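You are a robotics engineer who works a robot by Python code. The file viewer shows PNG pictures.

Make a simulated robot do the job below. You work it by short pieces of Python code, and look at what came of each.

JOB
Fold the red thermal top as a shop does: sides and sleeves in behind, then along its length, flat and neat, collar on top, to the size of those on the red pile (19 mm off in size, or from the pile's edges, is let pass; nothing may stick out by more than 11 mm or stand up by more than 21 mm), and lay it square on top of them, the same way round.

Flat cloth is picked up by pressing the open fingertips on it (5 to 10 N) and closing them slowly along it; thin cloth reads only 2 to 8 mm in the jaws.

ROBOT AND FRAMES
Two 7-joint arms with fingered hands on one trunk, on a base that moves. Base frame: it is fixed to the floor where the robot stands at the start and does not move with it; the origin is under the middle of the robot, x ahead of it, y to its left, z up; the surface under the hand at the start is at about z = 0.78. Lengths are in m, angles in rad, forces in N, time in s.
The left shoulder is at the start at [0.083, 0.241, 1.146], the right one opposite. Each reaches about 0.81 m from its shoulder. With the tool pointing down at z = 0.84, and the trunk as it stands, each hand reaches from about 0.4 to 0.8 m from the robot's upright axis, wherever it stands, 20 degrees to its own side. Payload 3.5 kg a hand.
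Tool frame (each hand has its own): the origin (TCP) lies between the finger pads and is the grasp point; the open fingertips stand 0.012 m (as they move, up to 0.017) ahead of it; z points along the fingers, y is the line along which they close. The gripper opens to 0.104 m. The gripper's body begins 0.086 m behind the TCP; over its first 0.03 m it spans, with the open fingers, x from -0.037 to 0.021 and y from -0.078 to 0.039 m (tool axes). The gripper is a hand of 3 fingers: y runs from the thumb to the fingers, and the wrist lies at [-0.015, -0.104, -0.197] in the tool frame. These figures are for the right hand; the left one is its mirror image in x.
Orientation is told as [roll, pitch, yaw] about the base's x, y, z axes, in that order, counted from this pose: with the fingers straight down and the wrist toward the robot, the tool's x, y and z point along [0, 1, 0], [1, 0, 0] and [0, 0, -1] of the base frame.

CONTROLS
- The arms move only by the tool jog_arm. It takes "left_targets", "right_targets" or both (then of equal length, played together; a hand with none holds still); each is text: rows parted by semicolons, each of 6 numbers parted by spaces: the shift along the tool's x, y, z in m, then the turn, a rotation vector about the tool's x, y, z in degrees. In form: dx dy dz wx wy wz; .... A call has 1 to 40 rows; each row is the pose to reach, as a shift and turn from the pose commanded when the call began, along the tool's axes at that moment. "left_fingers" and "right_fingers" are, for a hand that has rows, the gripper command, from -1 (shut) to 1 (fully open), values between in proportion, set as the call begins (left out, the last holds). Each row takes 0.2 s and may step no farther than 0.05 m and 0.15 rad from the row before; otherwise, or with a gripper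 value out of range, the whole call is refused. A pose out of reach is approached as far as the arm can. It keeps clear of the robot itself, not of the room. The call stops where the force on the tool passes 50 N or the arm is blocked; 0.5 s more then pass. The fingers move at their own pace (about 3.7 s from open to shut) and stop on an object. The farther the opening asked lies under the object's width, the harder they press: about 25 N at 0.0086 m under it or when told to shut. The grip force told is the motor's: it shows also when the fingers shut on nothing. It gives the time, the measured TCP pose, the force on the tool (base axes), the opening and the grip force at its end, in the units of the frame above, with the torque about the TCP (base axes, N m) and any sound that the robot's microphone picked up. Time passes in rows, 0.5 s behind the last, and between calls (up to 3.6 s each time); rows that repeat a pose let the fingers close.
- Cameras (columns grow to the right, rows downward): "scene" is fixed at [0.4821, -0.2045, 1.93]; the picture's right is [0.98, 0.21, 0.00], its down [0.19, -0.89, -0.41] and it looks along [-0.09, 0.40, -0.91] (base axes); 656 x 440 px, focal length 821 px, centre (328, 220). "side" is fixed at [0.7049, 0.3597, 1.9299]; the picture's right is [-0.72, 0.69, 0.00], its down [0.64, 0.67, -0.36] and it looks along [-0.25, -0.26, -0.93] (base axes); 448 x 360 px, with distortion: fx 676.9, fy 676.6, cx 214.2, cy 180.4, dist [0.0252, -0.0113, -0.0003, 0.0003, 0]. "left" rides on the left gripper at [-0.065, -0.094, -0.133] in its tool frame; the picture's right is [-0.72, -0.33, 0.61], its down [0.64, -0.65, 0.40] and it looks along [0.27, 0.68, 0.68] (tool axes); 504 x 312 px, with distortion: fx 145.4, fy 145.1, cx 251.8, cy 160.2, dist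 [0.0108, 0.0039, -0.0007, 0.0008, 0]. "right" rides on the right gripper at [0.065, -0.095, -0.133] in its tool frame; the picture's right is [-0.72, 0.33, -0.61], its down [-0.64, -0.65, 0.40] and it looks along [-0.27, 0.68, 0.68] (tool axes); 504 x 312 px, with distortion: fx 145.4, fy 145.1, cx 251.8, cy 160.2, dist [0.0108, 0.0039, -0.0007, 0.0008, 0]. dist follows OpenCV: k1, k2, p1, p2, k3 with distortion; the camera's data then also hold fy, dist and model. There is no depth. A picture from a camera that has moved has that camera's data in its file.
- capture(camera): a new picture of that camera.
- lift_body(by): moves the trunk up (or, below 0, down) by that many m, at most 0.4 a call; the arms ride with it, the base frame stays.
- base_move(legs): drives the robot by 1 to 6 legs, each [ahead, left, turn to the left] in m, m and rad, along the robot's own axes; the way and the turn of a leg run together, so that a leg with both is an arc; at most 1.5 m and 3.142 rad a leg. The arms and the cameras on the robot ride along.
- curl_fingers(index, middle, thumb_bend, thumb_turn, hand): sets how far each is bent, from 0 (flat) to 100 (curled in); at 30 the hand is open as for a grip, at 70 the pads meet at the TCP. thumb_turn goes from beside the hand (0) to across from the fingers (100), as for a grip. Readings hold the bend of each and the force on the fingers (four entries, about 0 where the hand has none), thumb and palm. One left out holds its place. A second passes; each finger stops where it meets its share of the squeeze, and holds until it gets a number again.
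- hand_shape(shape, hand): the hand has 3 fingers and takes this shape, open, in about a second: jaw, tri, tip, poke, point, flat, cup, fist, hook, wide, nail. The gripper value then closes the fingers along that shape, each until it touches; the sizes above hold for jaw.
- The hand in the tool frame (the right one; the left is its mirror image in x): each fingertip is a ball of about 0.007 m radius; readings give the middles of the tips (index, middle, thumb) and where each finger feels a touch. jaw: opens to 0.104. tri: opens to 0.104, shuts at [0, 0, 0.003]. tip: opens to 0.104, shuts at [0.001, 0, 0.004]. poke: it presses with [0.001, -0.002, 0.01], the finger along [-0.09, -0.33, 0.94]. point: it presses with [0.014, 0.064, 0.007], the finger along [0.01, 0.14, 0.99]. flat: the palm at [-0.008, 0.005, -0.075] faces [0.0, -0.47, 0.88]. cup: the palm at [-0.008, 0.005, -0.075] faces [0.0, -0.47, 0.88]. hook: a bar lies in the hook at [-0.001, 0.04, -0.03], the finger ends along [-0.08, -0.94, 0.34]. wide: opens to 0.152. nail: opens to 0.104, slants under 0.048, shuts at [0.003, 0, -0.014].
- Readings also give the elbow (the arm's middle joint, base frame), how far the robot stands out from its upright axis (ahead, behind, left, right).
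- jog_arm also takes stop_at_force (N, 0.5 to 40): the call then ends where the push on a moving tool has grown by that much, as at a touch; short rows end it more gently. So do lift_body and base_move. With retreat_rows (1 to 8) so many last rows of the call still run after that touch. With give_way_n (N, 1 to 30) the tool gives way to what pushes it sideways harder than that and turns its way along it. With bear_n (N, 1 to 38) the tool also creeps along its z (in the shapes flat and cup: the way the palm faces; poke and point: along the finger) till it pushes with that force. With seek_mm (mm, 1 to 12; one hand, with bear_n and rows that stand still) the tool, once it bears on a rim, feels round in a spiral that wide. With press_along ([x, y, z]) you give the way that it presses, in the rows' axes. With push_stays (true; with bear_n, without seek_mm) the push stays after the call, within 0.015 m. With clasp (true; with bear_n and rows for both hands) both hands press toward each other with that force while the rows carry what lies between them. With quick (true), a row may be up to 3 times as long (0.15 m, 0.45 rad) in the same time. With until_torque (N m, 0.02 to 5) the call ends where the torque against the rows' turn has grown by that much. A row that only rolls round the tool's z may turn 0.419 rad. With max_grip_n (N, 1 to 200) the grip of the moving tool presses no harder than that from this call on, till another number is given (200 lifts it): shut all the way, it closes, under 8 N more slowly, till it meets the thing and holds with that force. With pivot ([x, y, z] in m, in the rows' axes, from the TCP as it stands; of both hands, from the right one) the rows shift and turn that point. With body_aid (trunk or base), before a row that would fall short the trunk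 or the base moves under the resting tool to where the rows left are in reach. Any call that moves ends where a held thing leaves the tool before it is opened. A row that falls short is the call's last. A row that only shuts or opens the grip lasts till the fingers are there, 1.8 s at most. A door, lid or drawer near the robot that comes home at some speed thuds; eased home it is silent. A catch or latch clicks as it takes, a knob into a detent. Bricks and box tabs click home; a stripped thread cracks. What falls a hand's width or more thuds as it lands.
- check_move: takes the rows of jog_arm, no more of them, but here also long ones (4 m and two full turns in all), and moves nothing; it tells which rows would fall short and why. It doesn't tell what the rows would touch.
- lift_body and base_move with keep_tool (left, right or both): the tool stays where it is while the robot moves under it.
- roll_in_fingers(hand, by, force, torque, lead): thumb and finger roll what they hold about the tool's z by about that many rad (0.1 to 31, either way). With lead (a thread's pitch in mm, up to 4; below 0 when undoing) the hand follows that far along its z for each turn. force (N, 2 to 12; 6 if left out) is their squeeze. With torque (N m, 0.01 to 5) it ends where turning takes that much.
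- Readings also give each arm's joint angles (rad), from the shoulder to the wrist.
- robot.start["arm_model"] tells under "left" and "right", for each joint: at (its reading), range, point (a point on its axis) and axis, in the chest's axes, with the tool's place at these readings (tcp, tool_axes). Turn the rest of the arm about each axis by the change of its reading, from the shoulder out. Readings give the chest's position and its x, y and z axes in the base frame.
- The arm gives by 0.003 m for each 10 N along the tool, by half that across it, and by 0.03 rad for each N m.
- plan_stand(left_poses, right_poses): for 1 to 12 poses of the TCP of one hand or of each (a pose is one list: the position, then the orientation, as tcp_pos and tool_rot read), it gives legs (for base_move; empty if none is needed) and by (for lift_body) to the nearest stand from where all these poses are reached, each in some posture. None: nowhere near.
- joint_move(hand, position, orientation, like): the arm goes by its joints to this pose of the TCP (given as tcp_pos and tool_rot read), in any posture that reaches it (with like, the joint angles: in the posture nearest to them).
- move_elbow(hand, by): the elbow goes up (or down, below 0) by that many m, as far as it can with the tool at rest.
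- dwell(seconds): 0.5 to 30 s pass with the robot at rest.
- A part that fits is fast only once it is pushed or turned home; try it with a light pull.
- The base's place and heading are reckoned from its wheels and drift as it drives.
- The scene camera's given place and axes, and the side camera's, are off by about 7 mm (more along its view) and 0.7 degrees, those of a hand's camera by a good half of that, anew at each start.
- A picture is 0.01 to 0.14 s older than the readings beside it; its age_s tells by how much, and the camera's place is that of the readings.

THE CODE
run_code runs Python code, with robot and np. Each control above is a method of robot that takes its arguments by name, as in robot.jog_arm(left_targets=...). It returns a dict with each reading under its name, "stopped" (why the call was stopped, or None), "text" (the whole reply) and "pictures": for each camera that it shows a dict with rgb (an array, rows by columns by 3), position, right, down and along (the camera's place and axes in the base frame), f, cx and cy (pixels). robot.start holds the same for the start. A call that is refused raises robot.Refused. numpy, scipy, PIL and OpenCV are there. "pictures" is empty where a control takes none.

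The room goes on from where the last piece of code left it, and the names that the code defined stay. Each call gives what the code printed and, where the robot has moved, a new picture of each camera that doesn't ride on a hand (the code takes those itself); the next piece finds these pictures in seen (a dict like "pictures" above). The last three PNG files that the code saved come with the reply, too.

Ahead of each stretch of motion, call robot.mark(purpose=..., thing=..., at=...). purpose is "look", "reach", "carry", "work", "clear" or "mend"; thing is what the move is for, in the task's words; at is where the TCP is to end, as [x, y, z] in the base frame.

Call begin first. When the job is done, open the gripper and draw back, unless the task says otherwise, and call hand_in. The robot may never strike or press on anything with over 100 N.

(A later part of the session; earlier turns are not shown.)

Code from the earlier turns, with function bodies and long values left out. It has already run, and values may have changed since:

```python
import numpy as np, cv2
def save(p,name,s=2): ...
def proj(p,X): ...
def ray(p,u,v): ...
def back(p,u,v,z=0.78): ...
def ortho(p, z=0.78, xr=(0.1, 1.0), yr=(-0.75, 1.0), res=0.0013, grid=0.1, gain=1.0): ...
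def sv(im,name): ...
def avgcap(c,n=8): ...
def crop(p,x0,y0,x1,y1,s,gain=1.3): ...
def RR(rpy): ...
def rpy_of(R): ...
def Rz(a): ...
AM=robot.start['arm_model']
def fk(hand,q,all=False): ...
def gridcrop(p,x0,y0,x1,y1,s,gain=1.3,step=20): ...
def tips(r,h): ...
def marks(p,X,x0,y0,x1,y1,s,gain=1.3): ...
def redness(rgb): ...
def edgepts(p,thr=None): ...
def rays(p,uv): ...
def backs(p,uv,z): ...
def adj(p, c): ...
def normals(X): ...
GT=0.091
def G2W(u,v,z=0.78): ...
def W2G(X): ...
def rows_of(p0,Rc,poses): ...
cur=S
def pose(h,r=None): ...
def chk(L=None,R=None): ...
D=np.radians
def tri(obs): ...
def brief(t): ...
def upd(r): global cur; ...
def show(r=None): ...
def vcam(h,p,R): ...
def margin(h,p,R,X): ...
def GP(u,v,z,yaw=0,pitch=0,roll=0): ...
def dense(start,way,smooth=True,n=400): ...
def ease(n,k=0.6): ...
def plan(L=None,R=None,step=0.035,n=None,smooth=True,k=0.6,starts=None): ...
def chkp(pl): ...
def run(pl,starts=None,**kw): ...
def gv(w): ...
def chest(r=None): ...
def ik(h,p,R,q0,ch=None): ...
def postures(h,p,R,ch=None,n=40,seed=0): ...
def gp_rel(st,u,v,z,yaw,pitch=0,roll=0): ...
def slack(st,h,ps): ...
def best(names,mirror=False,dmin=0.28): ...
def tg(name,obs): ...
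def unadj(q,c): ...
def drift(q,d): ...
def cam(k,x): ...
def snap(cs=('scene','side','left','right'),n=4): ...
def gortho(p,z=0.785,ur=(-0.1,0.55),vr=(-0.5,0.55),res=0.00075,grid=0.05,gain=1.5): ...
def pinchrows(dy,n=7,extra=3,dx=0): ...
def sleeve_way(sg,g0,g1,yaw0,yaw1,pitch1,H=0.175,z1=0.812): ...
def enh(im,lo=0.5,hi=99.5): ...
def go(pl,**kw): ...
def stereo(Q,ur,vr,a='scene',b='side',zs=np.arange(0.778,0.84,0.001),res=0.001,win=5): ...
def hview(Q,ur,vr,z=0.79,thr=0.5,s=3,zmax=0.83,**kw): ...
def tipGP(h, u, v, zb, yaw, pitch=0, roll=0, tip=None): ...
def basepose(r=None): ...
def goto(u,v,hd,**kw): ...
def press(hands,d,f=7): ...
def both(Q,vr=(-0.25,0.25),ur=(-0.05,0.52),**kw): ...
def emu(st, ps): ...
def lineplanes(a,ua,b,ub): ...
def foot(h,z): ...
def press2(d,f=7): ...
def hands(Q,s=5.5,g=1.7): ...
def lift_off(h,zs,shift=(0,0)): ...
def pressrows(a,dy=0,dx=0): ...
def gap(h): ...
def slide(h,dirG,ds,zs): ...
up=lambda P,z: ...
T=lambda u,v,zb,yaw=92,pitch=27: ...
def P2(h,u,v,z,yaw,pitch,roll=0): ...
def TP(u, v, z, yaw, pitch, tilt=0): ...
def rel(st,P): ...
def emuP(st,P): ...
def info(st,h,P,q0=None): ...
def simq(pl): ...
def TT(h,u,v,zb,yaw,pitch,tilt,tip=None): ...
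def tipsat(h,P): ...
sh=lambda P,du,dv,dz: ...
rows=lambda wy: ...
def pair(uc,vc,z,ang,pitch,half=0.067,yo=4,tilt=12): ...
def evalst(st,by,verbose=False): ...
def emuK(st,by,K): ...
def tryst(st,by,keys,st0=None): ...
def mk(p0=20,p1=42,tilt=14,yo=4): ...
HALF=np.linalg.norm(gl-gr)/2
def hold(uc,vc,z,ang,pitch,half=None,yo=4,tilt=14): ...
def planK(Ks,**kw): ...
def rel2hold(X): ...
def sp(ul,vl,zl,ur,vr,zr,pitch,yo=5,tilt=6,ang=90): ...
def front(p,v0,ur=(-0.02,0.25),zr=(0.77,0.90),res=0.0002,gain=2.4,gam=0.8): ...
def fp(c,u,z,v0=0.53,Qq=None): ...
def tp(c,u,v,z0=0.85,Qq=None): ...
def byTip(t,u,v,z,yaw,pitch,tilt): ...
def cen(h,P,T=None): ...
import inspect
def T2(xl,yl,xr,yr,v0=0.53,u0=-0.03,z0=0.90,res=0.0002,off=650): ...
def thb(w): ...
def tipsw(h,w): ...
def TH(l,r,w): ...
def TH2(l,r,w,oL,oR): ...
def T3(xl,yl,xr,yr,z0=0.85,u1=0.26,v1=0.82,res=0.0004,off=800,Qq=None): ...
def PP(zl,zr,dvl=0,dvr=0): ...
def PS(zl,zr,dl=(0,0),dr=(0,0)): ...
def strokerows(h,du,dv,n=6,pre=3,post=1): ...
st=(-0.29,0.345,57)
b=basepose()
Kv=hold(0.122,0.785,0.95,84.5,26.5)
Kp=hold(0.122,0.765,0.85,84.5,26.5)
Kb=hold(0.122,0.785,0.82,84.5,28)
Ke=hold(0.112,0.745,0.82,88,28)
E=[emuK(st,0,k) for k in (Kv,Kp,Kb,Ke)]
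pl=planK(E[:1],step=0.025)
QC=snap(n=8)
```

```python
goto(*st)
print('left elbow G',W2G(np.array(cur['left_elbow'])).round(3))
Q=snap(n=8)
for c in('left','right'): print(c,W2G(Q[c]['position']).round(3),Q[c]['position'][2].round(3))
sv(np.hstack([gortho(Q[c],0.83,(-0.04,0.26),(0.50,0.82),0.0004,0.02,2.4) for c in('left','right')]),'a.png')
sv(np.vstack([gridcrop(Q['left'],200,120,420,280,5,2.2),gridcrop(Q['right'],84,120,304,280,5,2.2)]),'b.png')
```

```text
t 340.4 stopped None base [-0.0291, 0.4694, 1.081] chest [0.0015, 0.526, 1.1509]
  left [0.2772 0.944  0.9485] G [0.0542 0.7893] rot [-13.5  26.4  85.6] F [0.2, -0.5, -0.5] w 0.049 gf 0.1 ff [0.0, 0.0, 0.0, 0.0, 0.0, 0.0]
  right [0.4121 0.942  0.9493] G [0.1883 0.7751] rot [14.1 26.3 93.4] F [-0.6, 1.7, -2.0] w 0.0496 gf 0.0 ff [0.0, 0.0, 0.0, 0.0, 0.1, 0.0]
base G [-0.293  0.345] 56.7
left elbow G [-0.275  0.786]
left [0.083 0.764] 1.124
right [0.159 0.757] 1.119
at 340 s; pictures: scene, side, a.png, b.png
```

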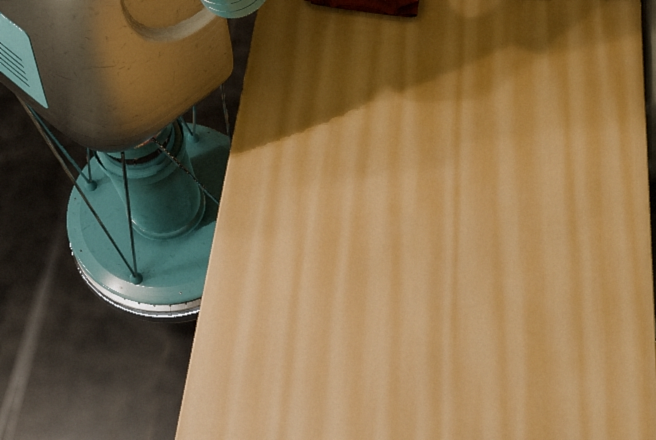

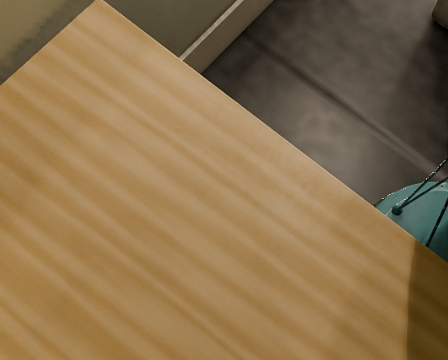

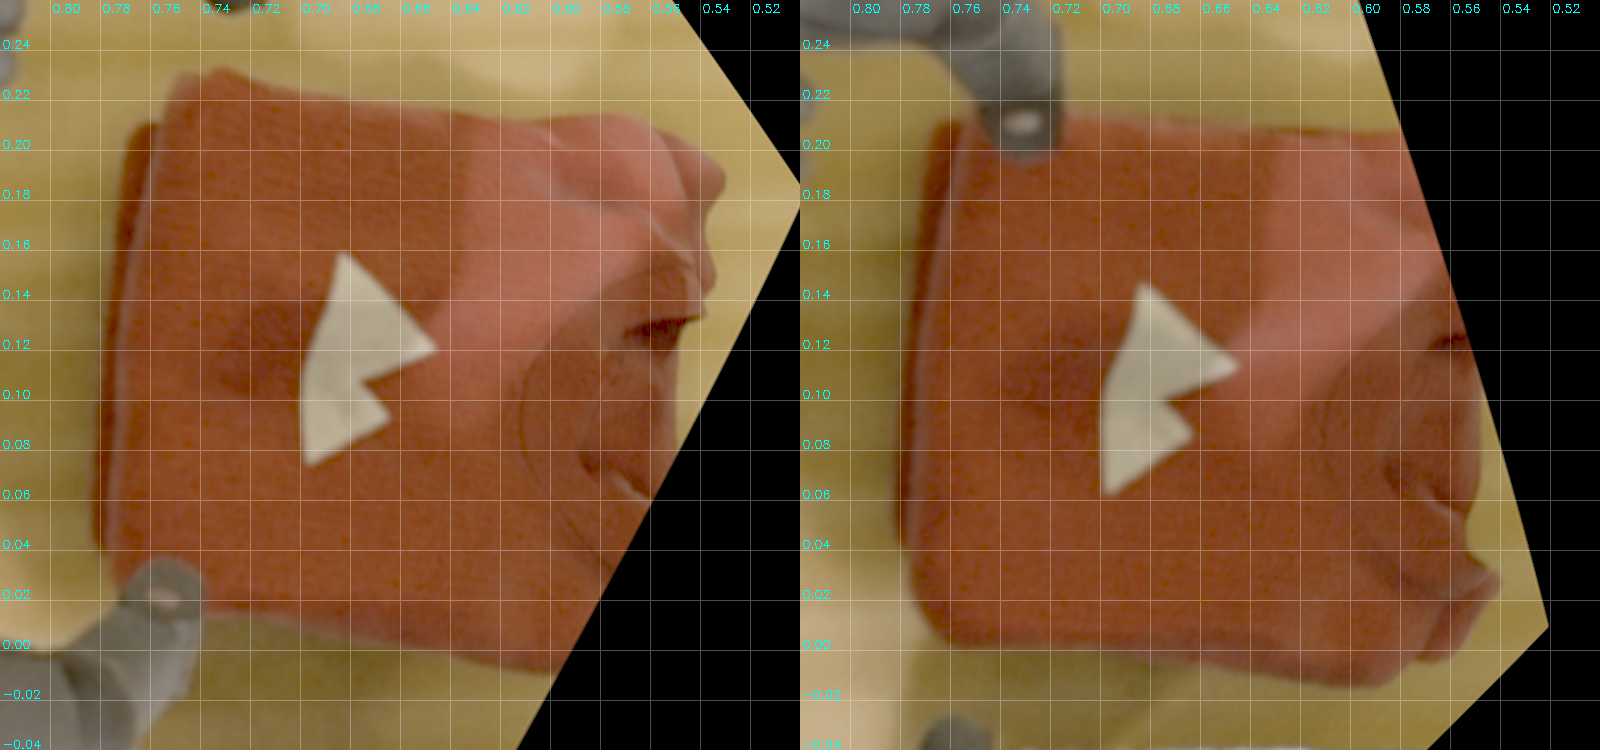

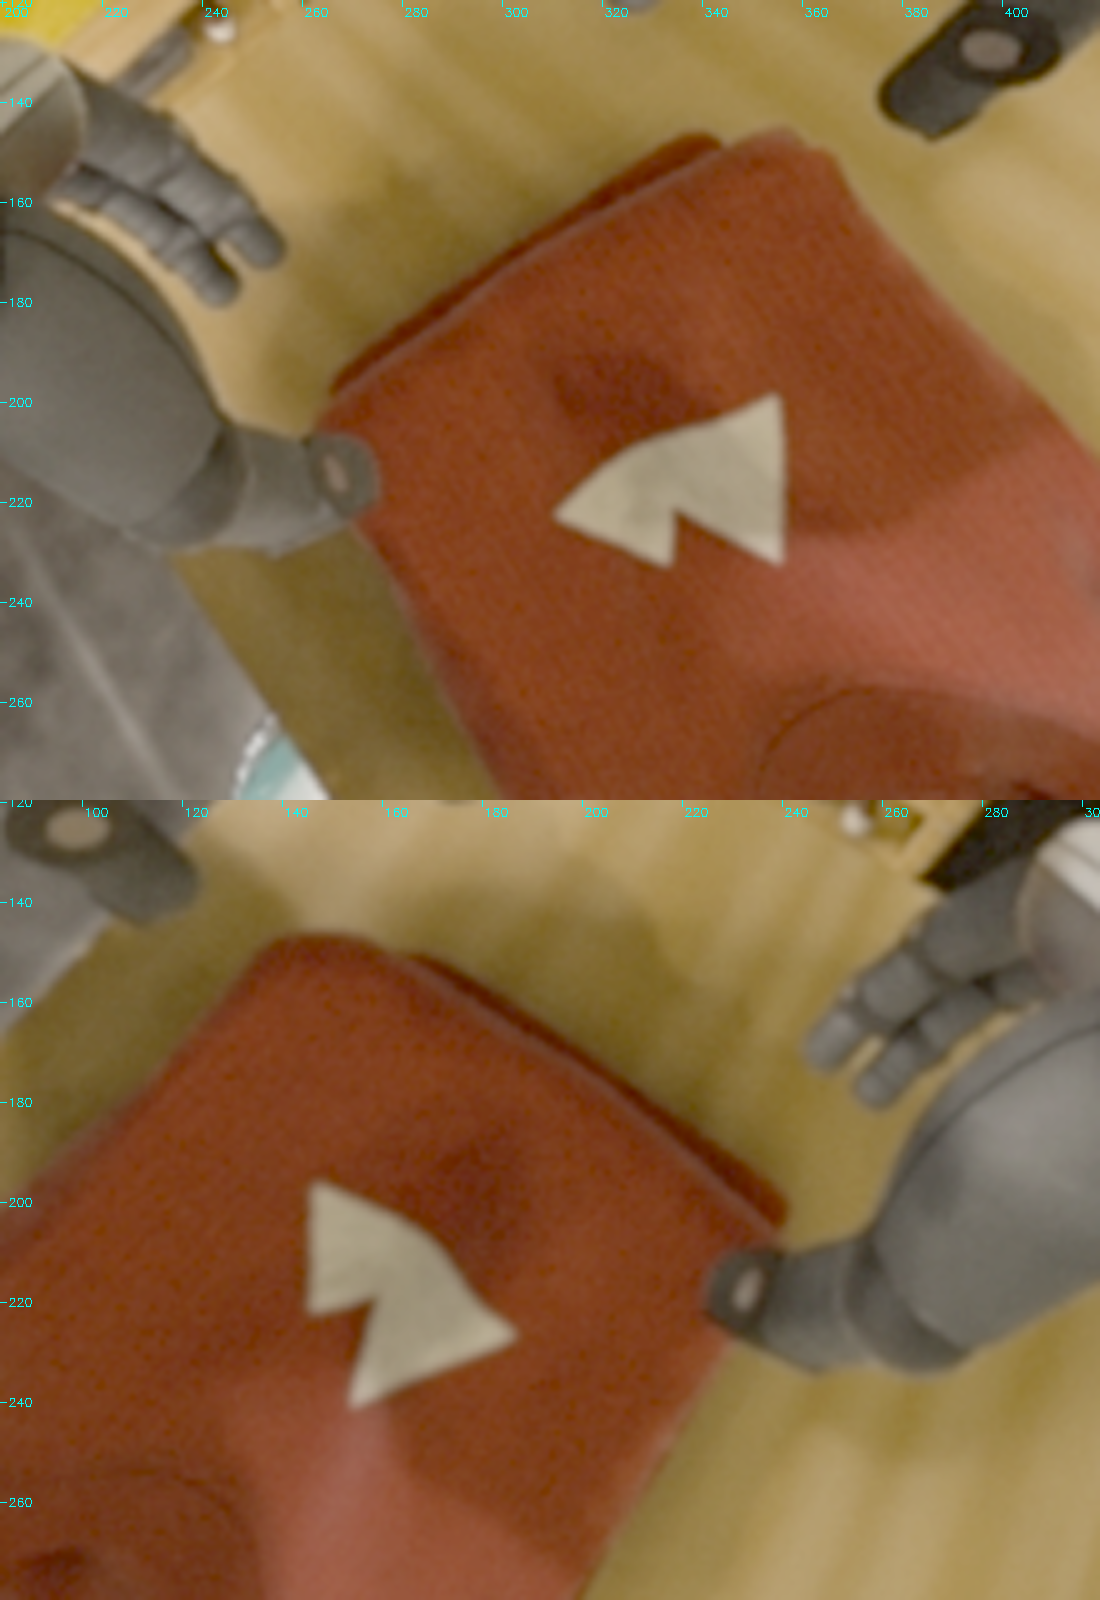

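```python
for k,v in {'print tip':(438,349,1241,366),'wingR':(340,250,1143,281),'wingL':(306,467,1106,496),'notch':(361,382,1160,400),'L flap':(0,0,0,0),'box far R':(140,125,938,123),'box far L':(93,545,896,540),'our fold R':(183,72,985,95)}.items():
    if v[0]: print(k,T3(*v,z0=0.83))
# multi-view with the pictures from the previous stand
def TM(items):
    X,e=tri(items); return W2G(X).round(4),X[2],np.abs(e).max(axis=1).round(1)
qc=lambda c,x,y,off=0:tp(c,0.26-y*0.0004,0.81-(x-off)*0.0004,0.84,QC)
qq=lambda c,x,y,off=0:tp(c,0.26-y*0.0004,0.82-(x-off)*0.0004,0.83,Q)
print('tip prev',TM([qc('left',357,351),qc('right',1160,363,801)]))
print('tip all',TM([qc('left',357,351),qc('right',1160,363,801),qq('left',438,349),qq('right',1241,366,800)]))
print('wingR all',TM([qc('left',205,256),qc('right',1005,280,801),qq('left',340,250),qq('right',1143,281,800)]))
print('wingL all',TM([qc('left',187,464),qc('right',988,489,801),qq('left',306,467),qq('right',1106,496,800)]))
print('notch all',TM([qc('left',287,382),qc('right',1088,397,801),qq('left',361,382),qq('right',1160,400,800)]))
```

```text
print tip (array([0.1174, 0.6536]), np.float64(0.8538), np.float64(0.5))
wingR (array([0.1492, 0.6942]), np.float64(0.8712), np.float64(0.6))
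wingL (array([0.0744, 0.7058]), np.float64(0.8681), np.float64(0.2))
notch (array([0.1051, 0.6831]), np.float64(0.8552), np.float64(0.0))
box far R (array([0.2112, 0.7645]), np.float64(0.8273), np.float64(0.2))
box far L (array([0.0408, 0.7828]), np.float64(0.8219), np.float64(0.2))
our fold R (array([0.2151, 0.748 ]), np.float64(0.862), np.float64(0.4))
tip prev (array([0.1176, 0.6546]), np.float64(0.8567), array([0.2, 0.2]))
tip all (array([0.1175, 0.6547]), np.float64(0.8564), array([0.3, 0.2, 0.7, 0.6]))
wingR all (array([0.1491, 0.6952]), np.float64(0.8746), array([0.2, 0.3, 0.9, 0.8]))
wingL all (array([0.075 , 0.7061]), np.float64(0.8699), array([0.4, 0.2, 0.4, 0.2]))
notch all (array([0.1052, 0.6829]), np.float64(0.8549), array([0.3, 0.4, 0.1, 0.1]))
at 340 s; pictures: none, as the robot has not moved
```

```python
w4=0.036
iLw,iRw=tipsw('left',w4)[0],tipsw('right',w4)[0]
ex=np.array([np.cos(D(-5.5)),np.sin(D(-5.5))]); ey=np.array([np.sin(D(5.5)),np.cos(D(5.5))])
def SQ(out,adv,dz=0,pit=3):
    l=np.array([0.023,0.750])-out*ex+adv*ey; r=np.array([0.2095,0.729])+out*ex+adv*ey
    return {'left':byTip(iLw,l[0],l[1],0.852+dz,84.5,pit,-32),'right':byTip(iRw,r[0],r[1],0.853+dz,84.5,pit,32)}
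K=[SQ(0.03,0.015,0.055,10),SQ(0.026,0,0.004),SQ(0.016,0,0),SQ(0,0),SQ(0,0.012)]
for i in (2,5):
    pl=planK(K[:i],step=0.02); print(len(pl['left']),chkp(pl))
simq(pl)
for k in K: print(cen('left',k['left'],tipsw('left',w4)),cen('right',k['right'],tipsw('right',w4)))
for h in('left','right'):
    q,e,pts=ik(h,*K[3][h],np.array(cur[h+'_joint angles'])); print(h,q.round(2),[(W2G(p).round(2).tolist(),p[2].round(2)) for p in pts[2:]])
```

```text
10 every row is in reach
12 every row is in reach
left maxerr 0.0 end [ 1.13  0.27 -1.39  1.94  0.23 -1.59  2.15] q6 range -1.72 -1.59
right maxerr 0.0 end [ 1.8   0.77 -2.16  1.21 -0.41  0.67  2.61] q6 range 0.65 1.19
[([-0.005, 0.768], 0.907), ([-0.02, 0.768], 0.898), ([-0.016, 0.718], 0.914)] [([0.241, 0.741], 0.908), ([0.255, 0.738], 0.899), ([0.242, 0.69], 0.915)]
[([-0.003, 0.752], 0.856), ([-0.017, 0.753], 0.847), ([-0.013, 0.702], 0.856)] [([0.235, 0.727], 0.857), ([0.25, 0.725], 0.848), ([0.236, 0.675], 0.857)]
[([0.007, 0.752], 0.852), ([-0.007, 0.752], 0.843), ([-0.003, 0.701], 0.852)] [([0.225, 0.727], 0.853), ([0.24, 0.726], 0.844), ([0.226, 0.676], 0.853)]
[([0.023, 0.75], 0.852), ([0.009, 0.751], 0.843), ([0.013, 0.7], 0.852)] [([0.209, 0.729], 0.853), ([0.224, 0.727], 0.844), ([0.21, 0.678], 0.853)]
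[([0.024, 0.762], 0.852), ([0.01, 0.763], 0.843), ([0.014, 0.712], 0.852)] [([0.211, 0.741], 0.853), ([0.225, 0.739], 0.844), ([0.211, 0.69], 0.853)]
left [ 1.09  0.25 -1.37  1.95  0.2  -1.63  2.15] [([-0.43, 0.62], np.float64(1.09)), ([-0.35, 0.77], np.float64(0.97)), ([-0.27, 0.74], np.float64(0.97)), ([-0.11, 0.64], np.float64(1.02)), ([-0.09, 0.67], np.float64(0.98))]
right [ 1.8   0.82 -2.14  1.27 -0.46  0.65  2.63] [([0.04, 0.3], np.float64(1.15)), ([0.25, 0.36], np.float64(1.14)), ([0.29, 0.43], np.float64(1.11)), ([0.32, 0.6], np.float64(1.02)), ([0.3, 0.63], np.float64(0.98))]
at 340 s; pictures: scene, side
```

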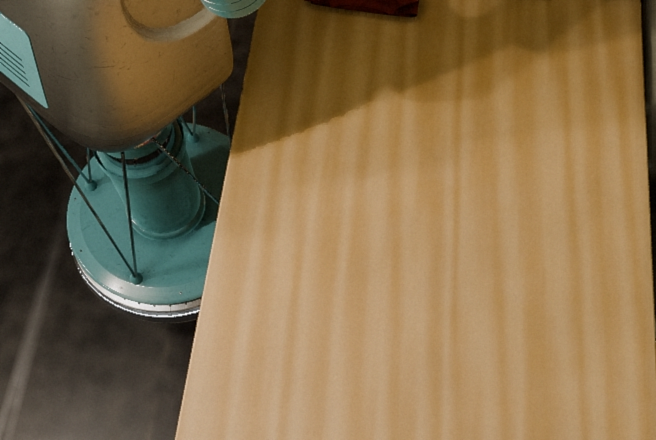

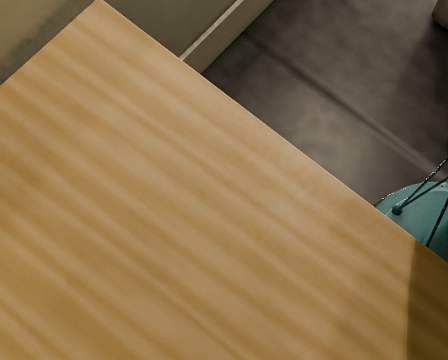

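```python
pl=planK([K[0],K[1],SQ(0.019,0,0)],step=0.016)
robot.mark(purpose='reach',thing='fold end of the red thermal top',at=list(map(float,K[3]['right'][0])))
r=go(pl,left_fingers=gv(w4),right_fingers=gv(w4))
print(cen('left',pose('left')),cen('right',pose('right')))
Q=snap(n=6)
for c in('left','right'): print(c,W2G(Q[c]['position']).round(3),Q[c]['position'][2].round(3))
sv(np.hstack([gortho(Q[c],0.852,(-0.04,0.26),(0.50,0.82),0.0004,0.02,2.4) for c in('left','right')]),'a.png')
sv(np.vstack([gridcrop(Q['left'],180,80,440,280,4,2.2),gridcrop(Q['right'],64,80,324,280,4,2.2)]),'b.png')
```

```text
t 343.4 stopped None base [-0.0292, 0.4699, 1.081] chest [0.0015, 0.5262, 1.1509]
  left [0.2233 0.877  0.8533] G [-0.0056  0.7275] rot [-31.9   2.8  89.6] F [1.2, 0.1, 0.3] w 0.035 gf 0.0 ff [0.0, 0.0, 0.0, 0.1, 0.0, 0.0]
  right [0.4632 0.8731 0.8545] G [0.2329 0.7018] rot [32.   2.9 89.7] F [0.1, 1.6, -2.5] w 0.0353 gf 0.1 ff [0.1, 0.0, 0.1, 0.0, 0.1, 0.0]
[([0.004, 0.751], 0.851), ([-0.011, 0.752], 0.843), ([-0.006, 0.702], 0.852)] [([0.228, 0.727], 0.853), ([0.243, 0.726], 0.843), ([0.229, 0.675], 0.853)]
left [-0.03   0.641] 1.009
right [0.241 0.616] 1.005
at 343 s; pictures: scene, side, a.png, b.png
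```

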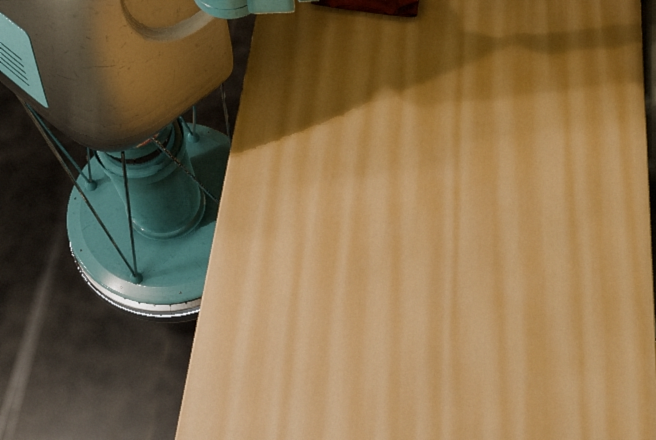

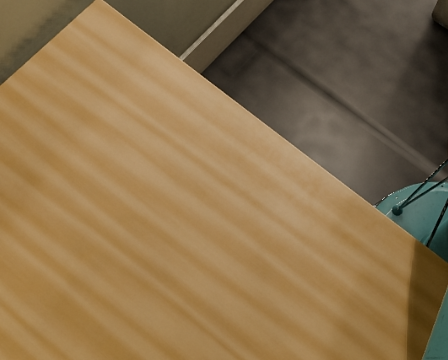

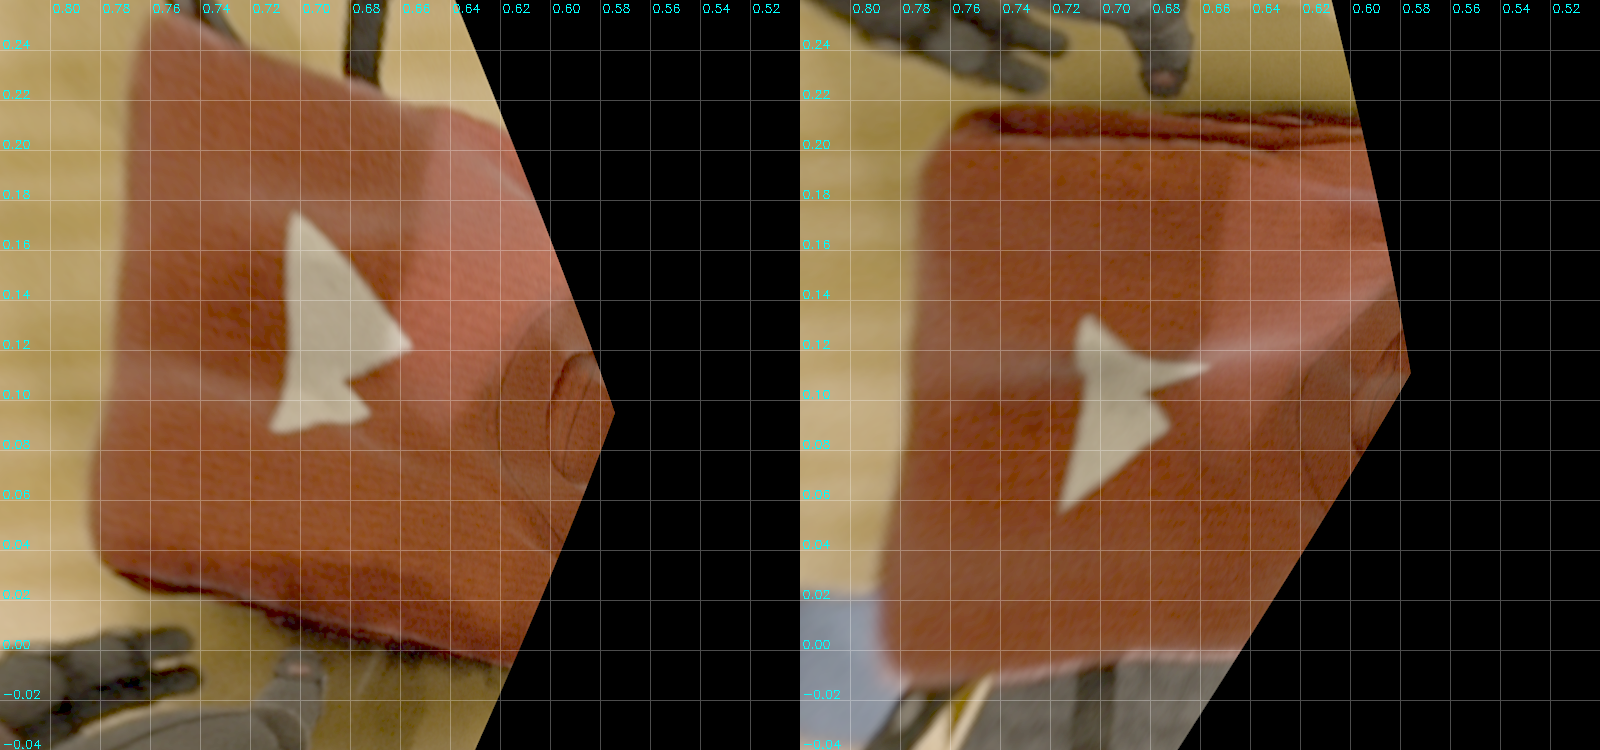

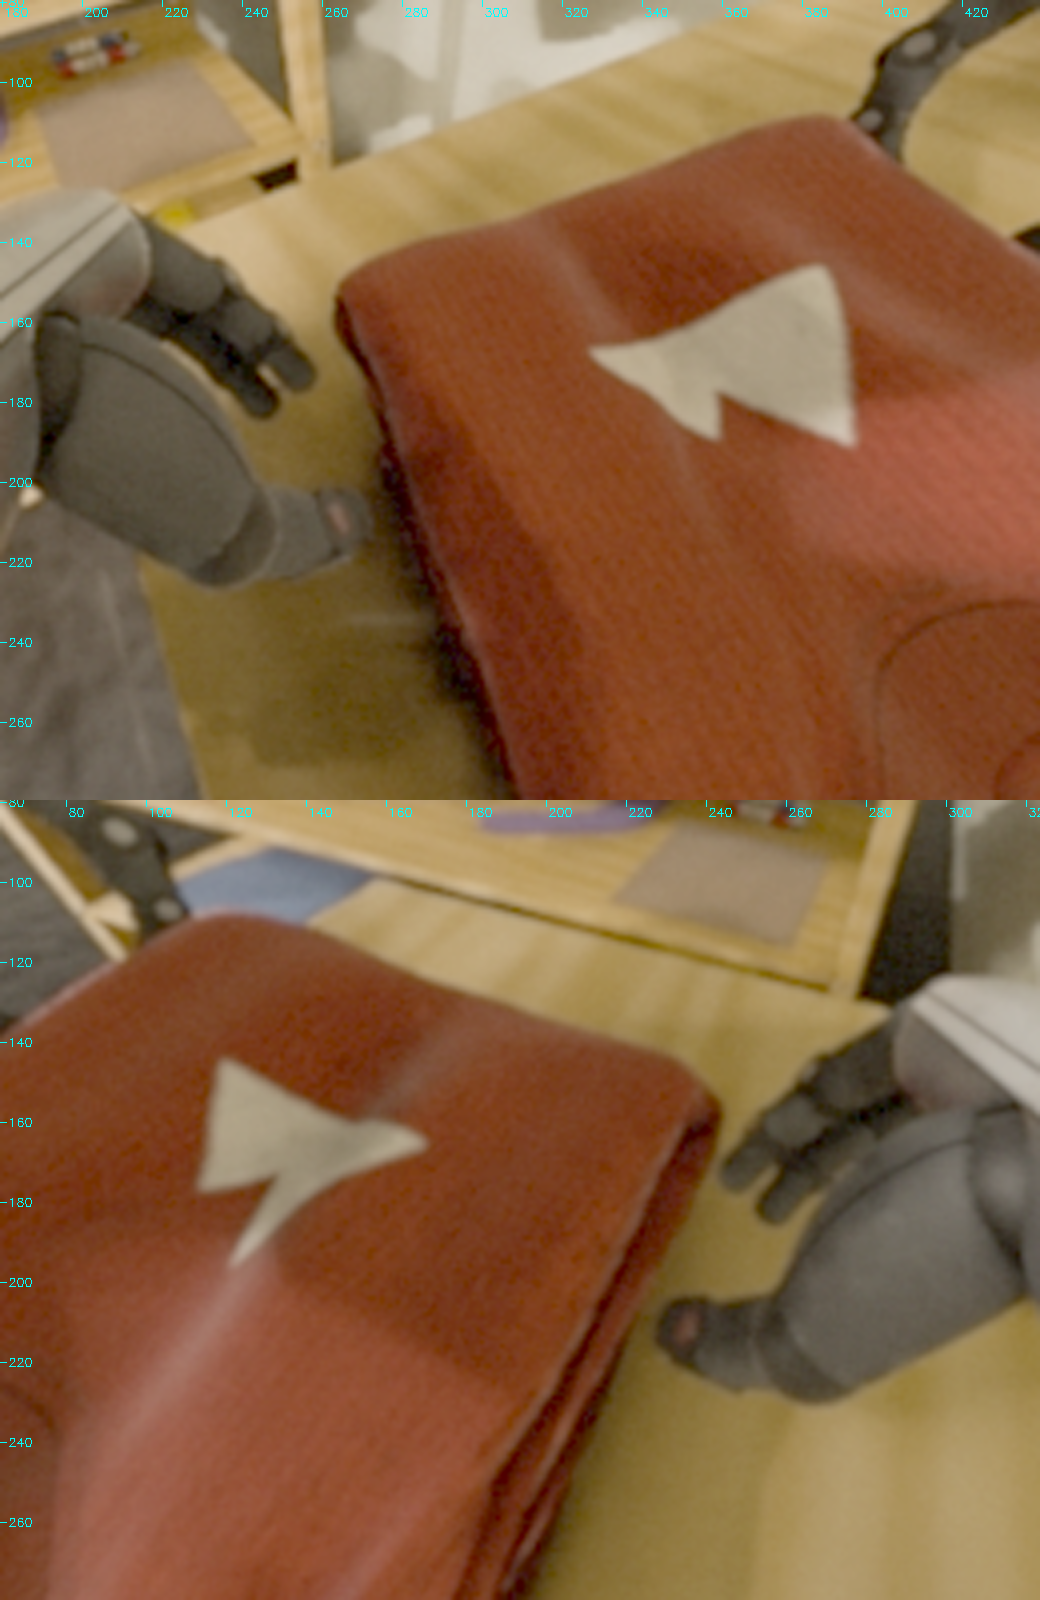

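```python
def SQ(out,adv,dz=0,pit=3):
    l=np.array([0.028,0.754])-out*ex+adv*ey; r=np.array([0.2105,0.734])+out*ex+adv*ey
    return {'left':byTip(iLw,l[0],l[1],0.852+dz,84.5,pit,-32),'right':byTip(iRw,r[0],r[1],0.853+dz,84.5,pit,32)}
K=[SQ(0.012,0),SQ(0.0,0.0),SQ(-0.001,0.004),SQ(-0.001,0.013)]
pl=planK(K,step=0.004)
robot.mark(purpose='work',thing='red thermal top',at=list(map(float,K[-1]['right'][0])))
r=go(pl)
print(cen('left',pose('left')),cen('right',pose('right')))
Q=snap(n=6)
sv(np.hstack([gortho(Q[c],0.852,(-0.04,0.26),(0.50,0.82),0.0004,0.02,2.4) for c in('left','right')]),'a.png')
sv(np.vstack([gridcrop(Q['left'],180,80,440,280,4,2.2),gridcrop(Q['right'],64,80,324,280,4,2.2)]),'b.png')
```

```text
t 346.0 stopped None base [-0.0292, 0.4698, 1.081] chest [0.0014, 0.5261, 1.1506]
  left [0.2479 0.8949 0.8538] G [0.0205 0.7431] rot [-31.9   2.8  89.6] F [0.7, -0.2, 0.2] w 0.0357 gf 0.0 ff [0.0, 0.0, 0.0, 0.0, 0.1, 0.1]
  right [0.4438 0.8909 0.8541] G [0.2152 0.7213] rot [32.   2.9 89.7] F [-0.4, 1.0, -3.2] w 0.0353 gf 0.1 ff [0.1, 0.1, 0.0, 0.0, 0.0, 0.0]
[([0.03, 0.768], 0.852), ([0.015, 0.768], 0.844), ([0.02, 0.718], 0.852)] [([0.211, 0.746], 0.853), ([0.225, 0.745], 0.843), ([0.211, 0.695], 0.853)]
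at 346 s; pictures: scene, side, a.png, b.png
```

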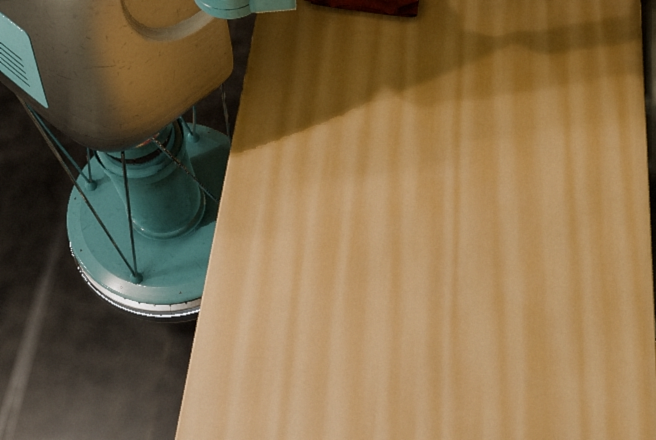

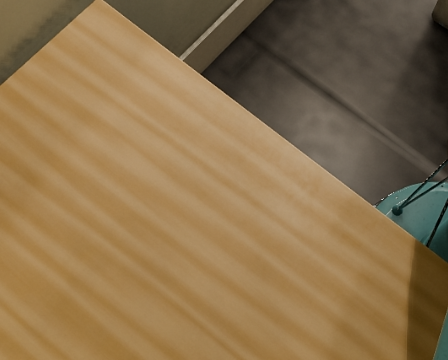

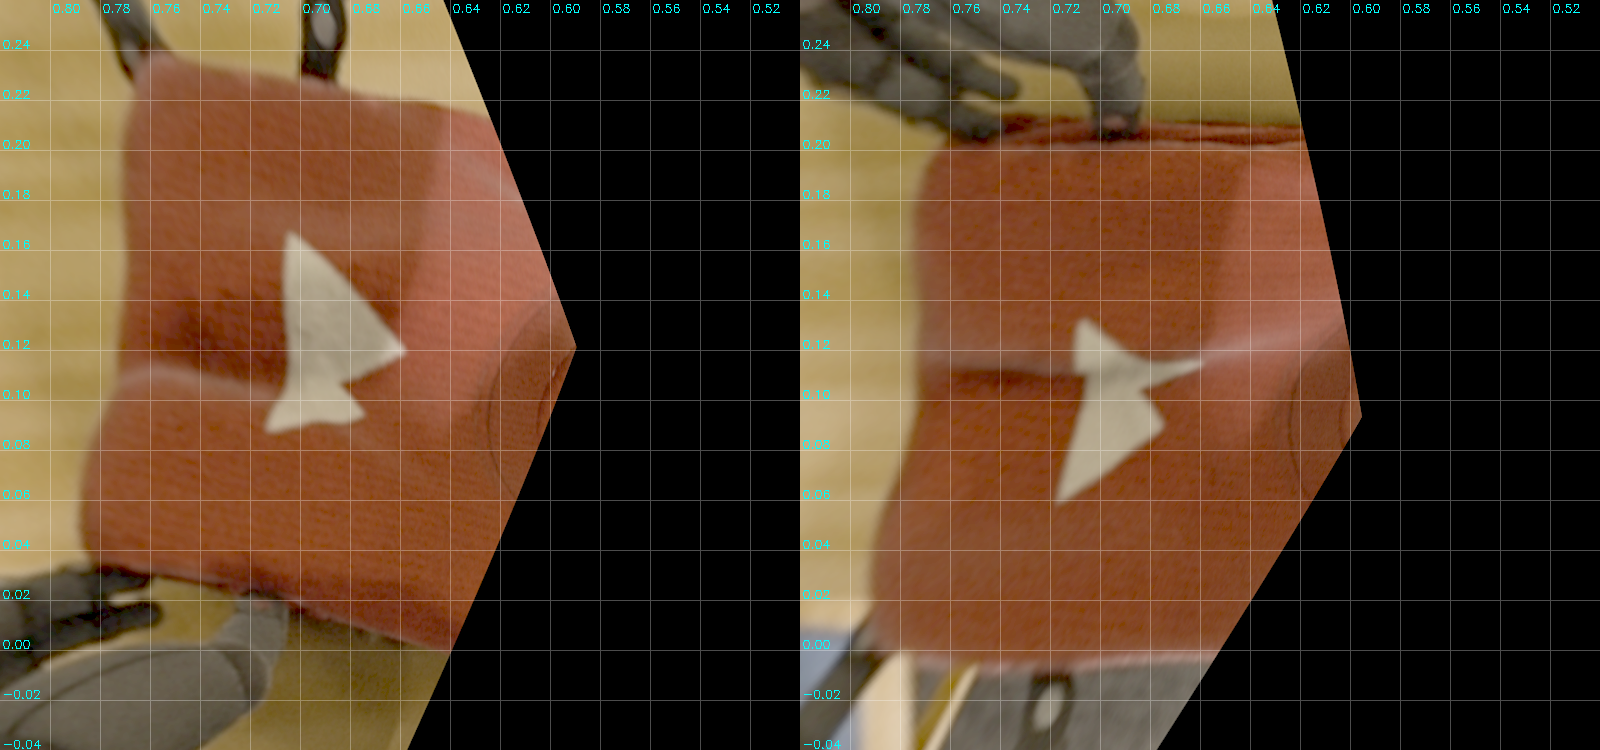

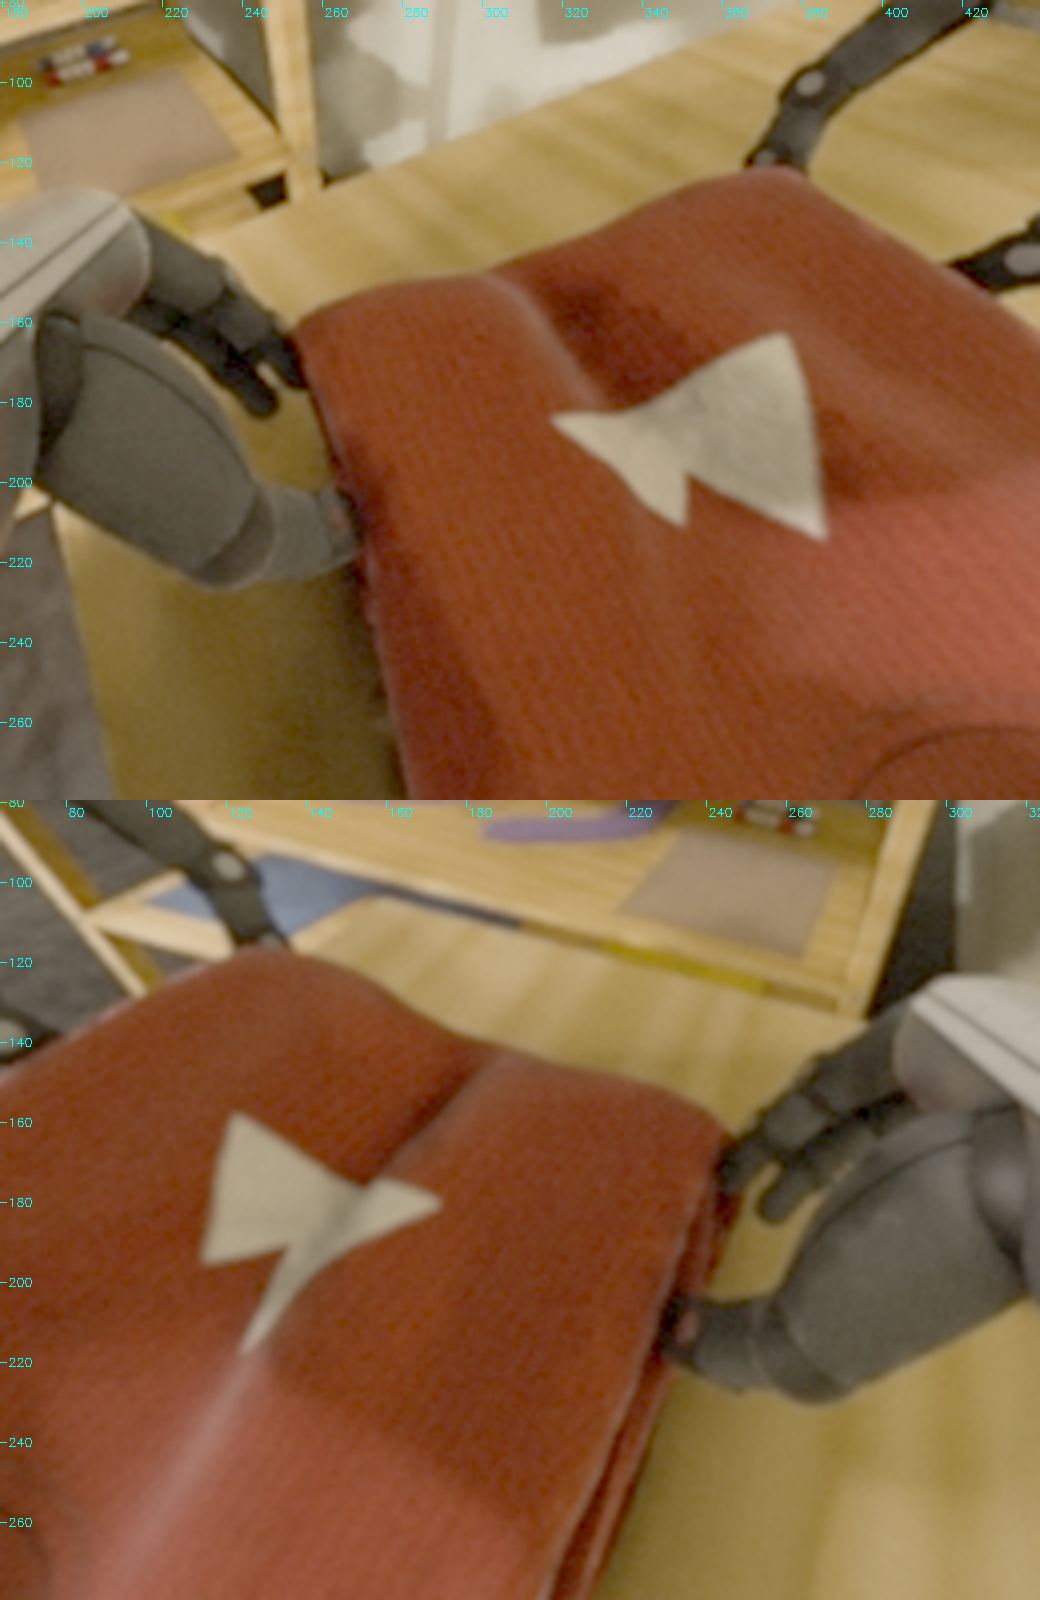

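```python
def prt(Qq,z0=0.852):
    # white print centroid, triangulated
    obs=[]
    for c in('left','right'):
        im=gortho(Qq[c],z0,(0.05,0.19),(0.60,0.76),0.0004,0,1.0).astype(float)
        m=(im[...,1]/(im[...,0]+1)>0.75)
        n,l,s,ce=cv2.connectedComponentsWithStats(m.astype(np.uint8)); 
        ok=[i for i in range(1,n) if s[i,4]>1500 and s[i,0]>0 and s[i,1]>0]
        i=max(ok,key=lambda i:s[i,4]); ys,xs=np.nonzero(l==i); j=np.argsort(-xs)[:12]
        obs.append(tp(c,0.19-ys[j].mean()*0.0004,0.76-xs[j].mean()*0.0004,z0,Qq))
    X,e=tri(obs); return W2G(X).round(4),X[2],np.abs(e).max()
print(prt(Q))
K=[SQ(-0.004,0.014),SQ(-0.004,0.022)]
pl=planK(K,step=0.0025)
r=go(pl)
print(cen('left',pose('left')),cen('right',pose('right')))
Q=snap(n=6); print(prt(Q))
sv(np.hstack([gortho(Q[c],0.852,(-0.04,0.26),(0.50,0.82),0.0004,0.02,2.4) for c in('left','right')]),'a.png')
sv(np.vstack([gridcrop(Q['left'],180,80,440,280,4,2.2),gridcrop(Q['right'],64,80,324,280,4,2.2)]),'b.png')
```

```text
(array([0.1172, 0.6609]), np.float64(0.8562), np.float64(0.7))
t 348.2 stopped None base [-0.0292, 0.4699, 1.081] chest [0.0014, 0.5262, 1.1506]
  left [0.2519 0.9033 0.8528] G [0.0253 0.7511] rot [-32.    3.3  89.6] F [0.5, 0.0, 0.2] w 0.036 gf 0.0 ff [0.0, 0.0, 0.0, 0.0, 0.0, 0.0]
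  right [0.4405 0.9005 0.8553] G [0.2128 0.7312] rot [32.   2.9 89.7] F [-0.8, 0.5, -2.7] w 0.036 gf 0.0 ff [0.0, 0.0, 0.0, 0.0, 0.0, 0.1]
[([0.035, 0.776], 0.851), ([0.02, 0.776], 0.843), ([0.025, 0.726], 0.851)] [([0.208, 0.756], 0.854), ([0.223, 0.755], 0.844), ([0.209, 0.705], 0.854)]
(array([0.1169, 0.6616]), np.float64(0.856), np.float64(0.9))
at 348 s; pictures: scene, side, a.png, b.png
```

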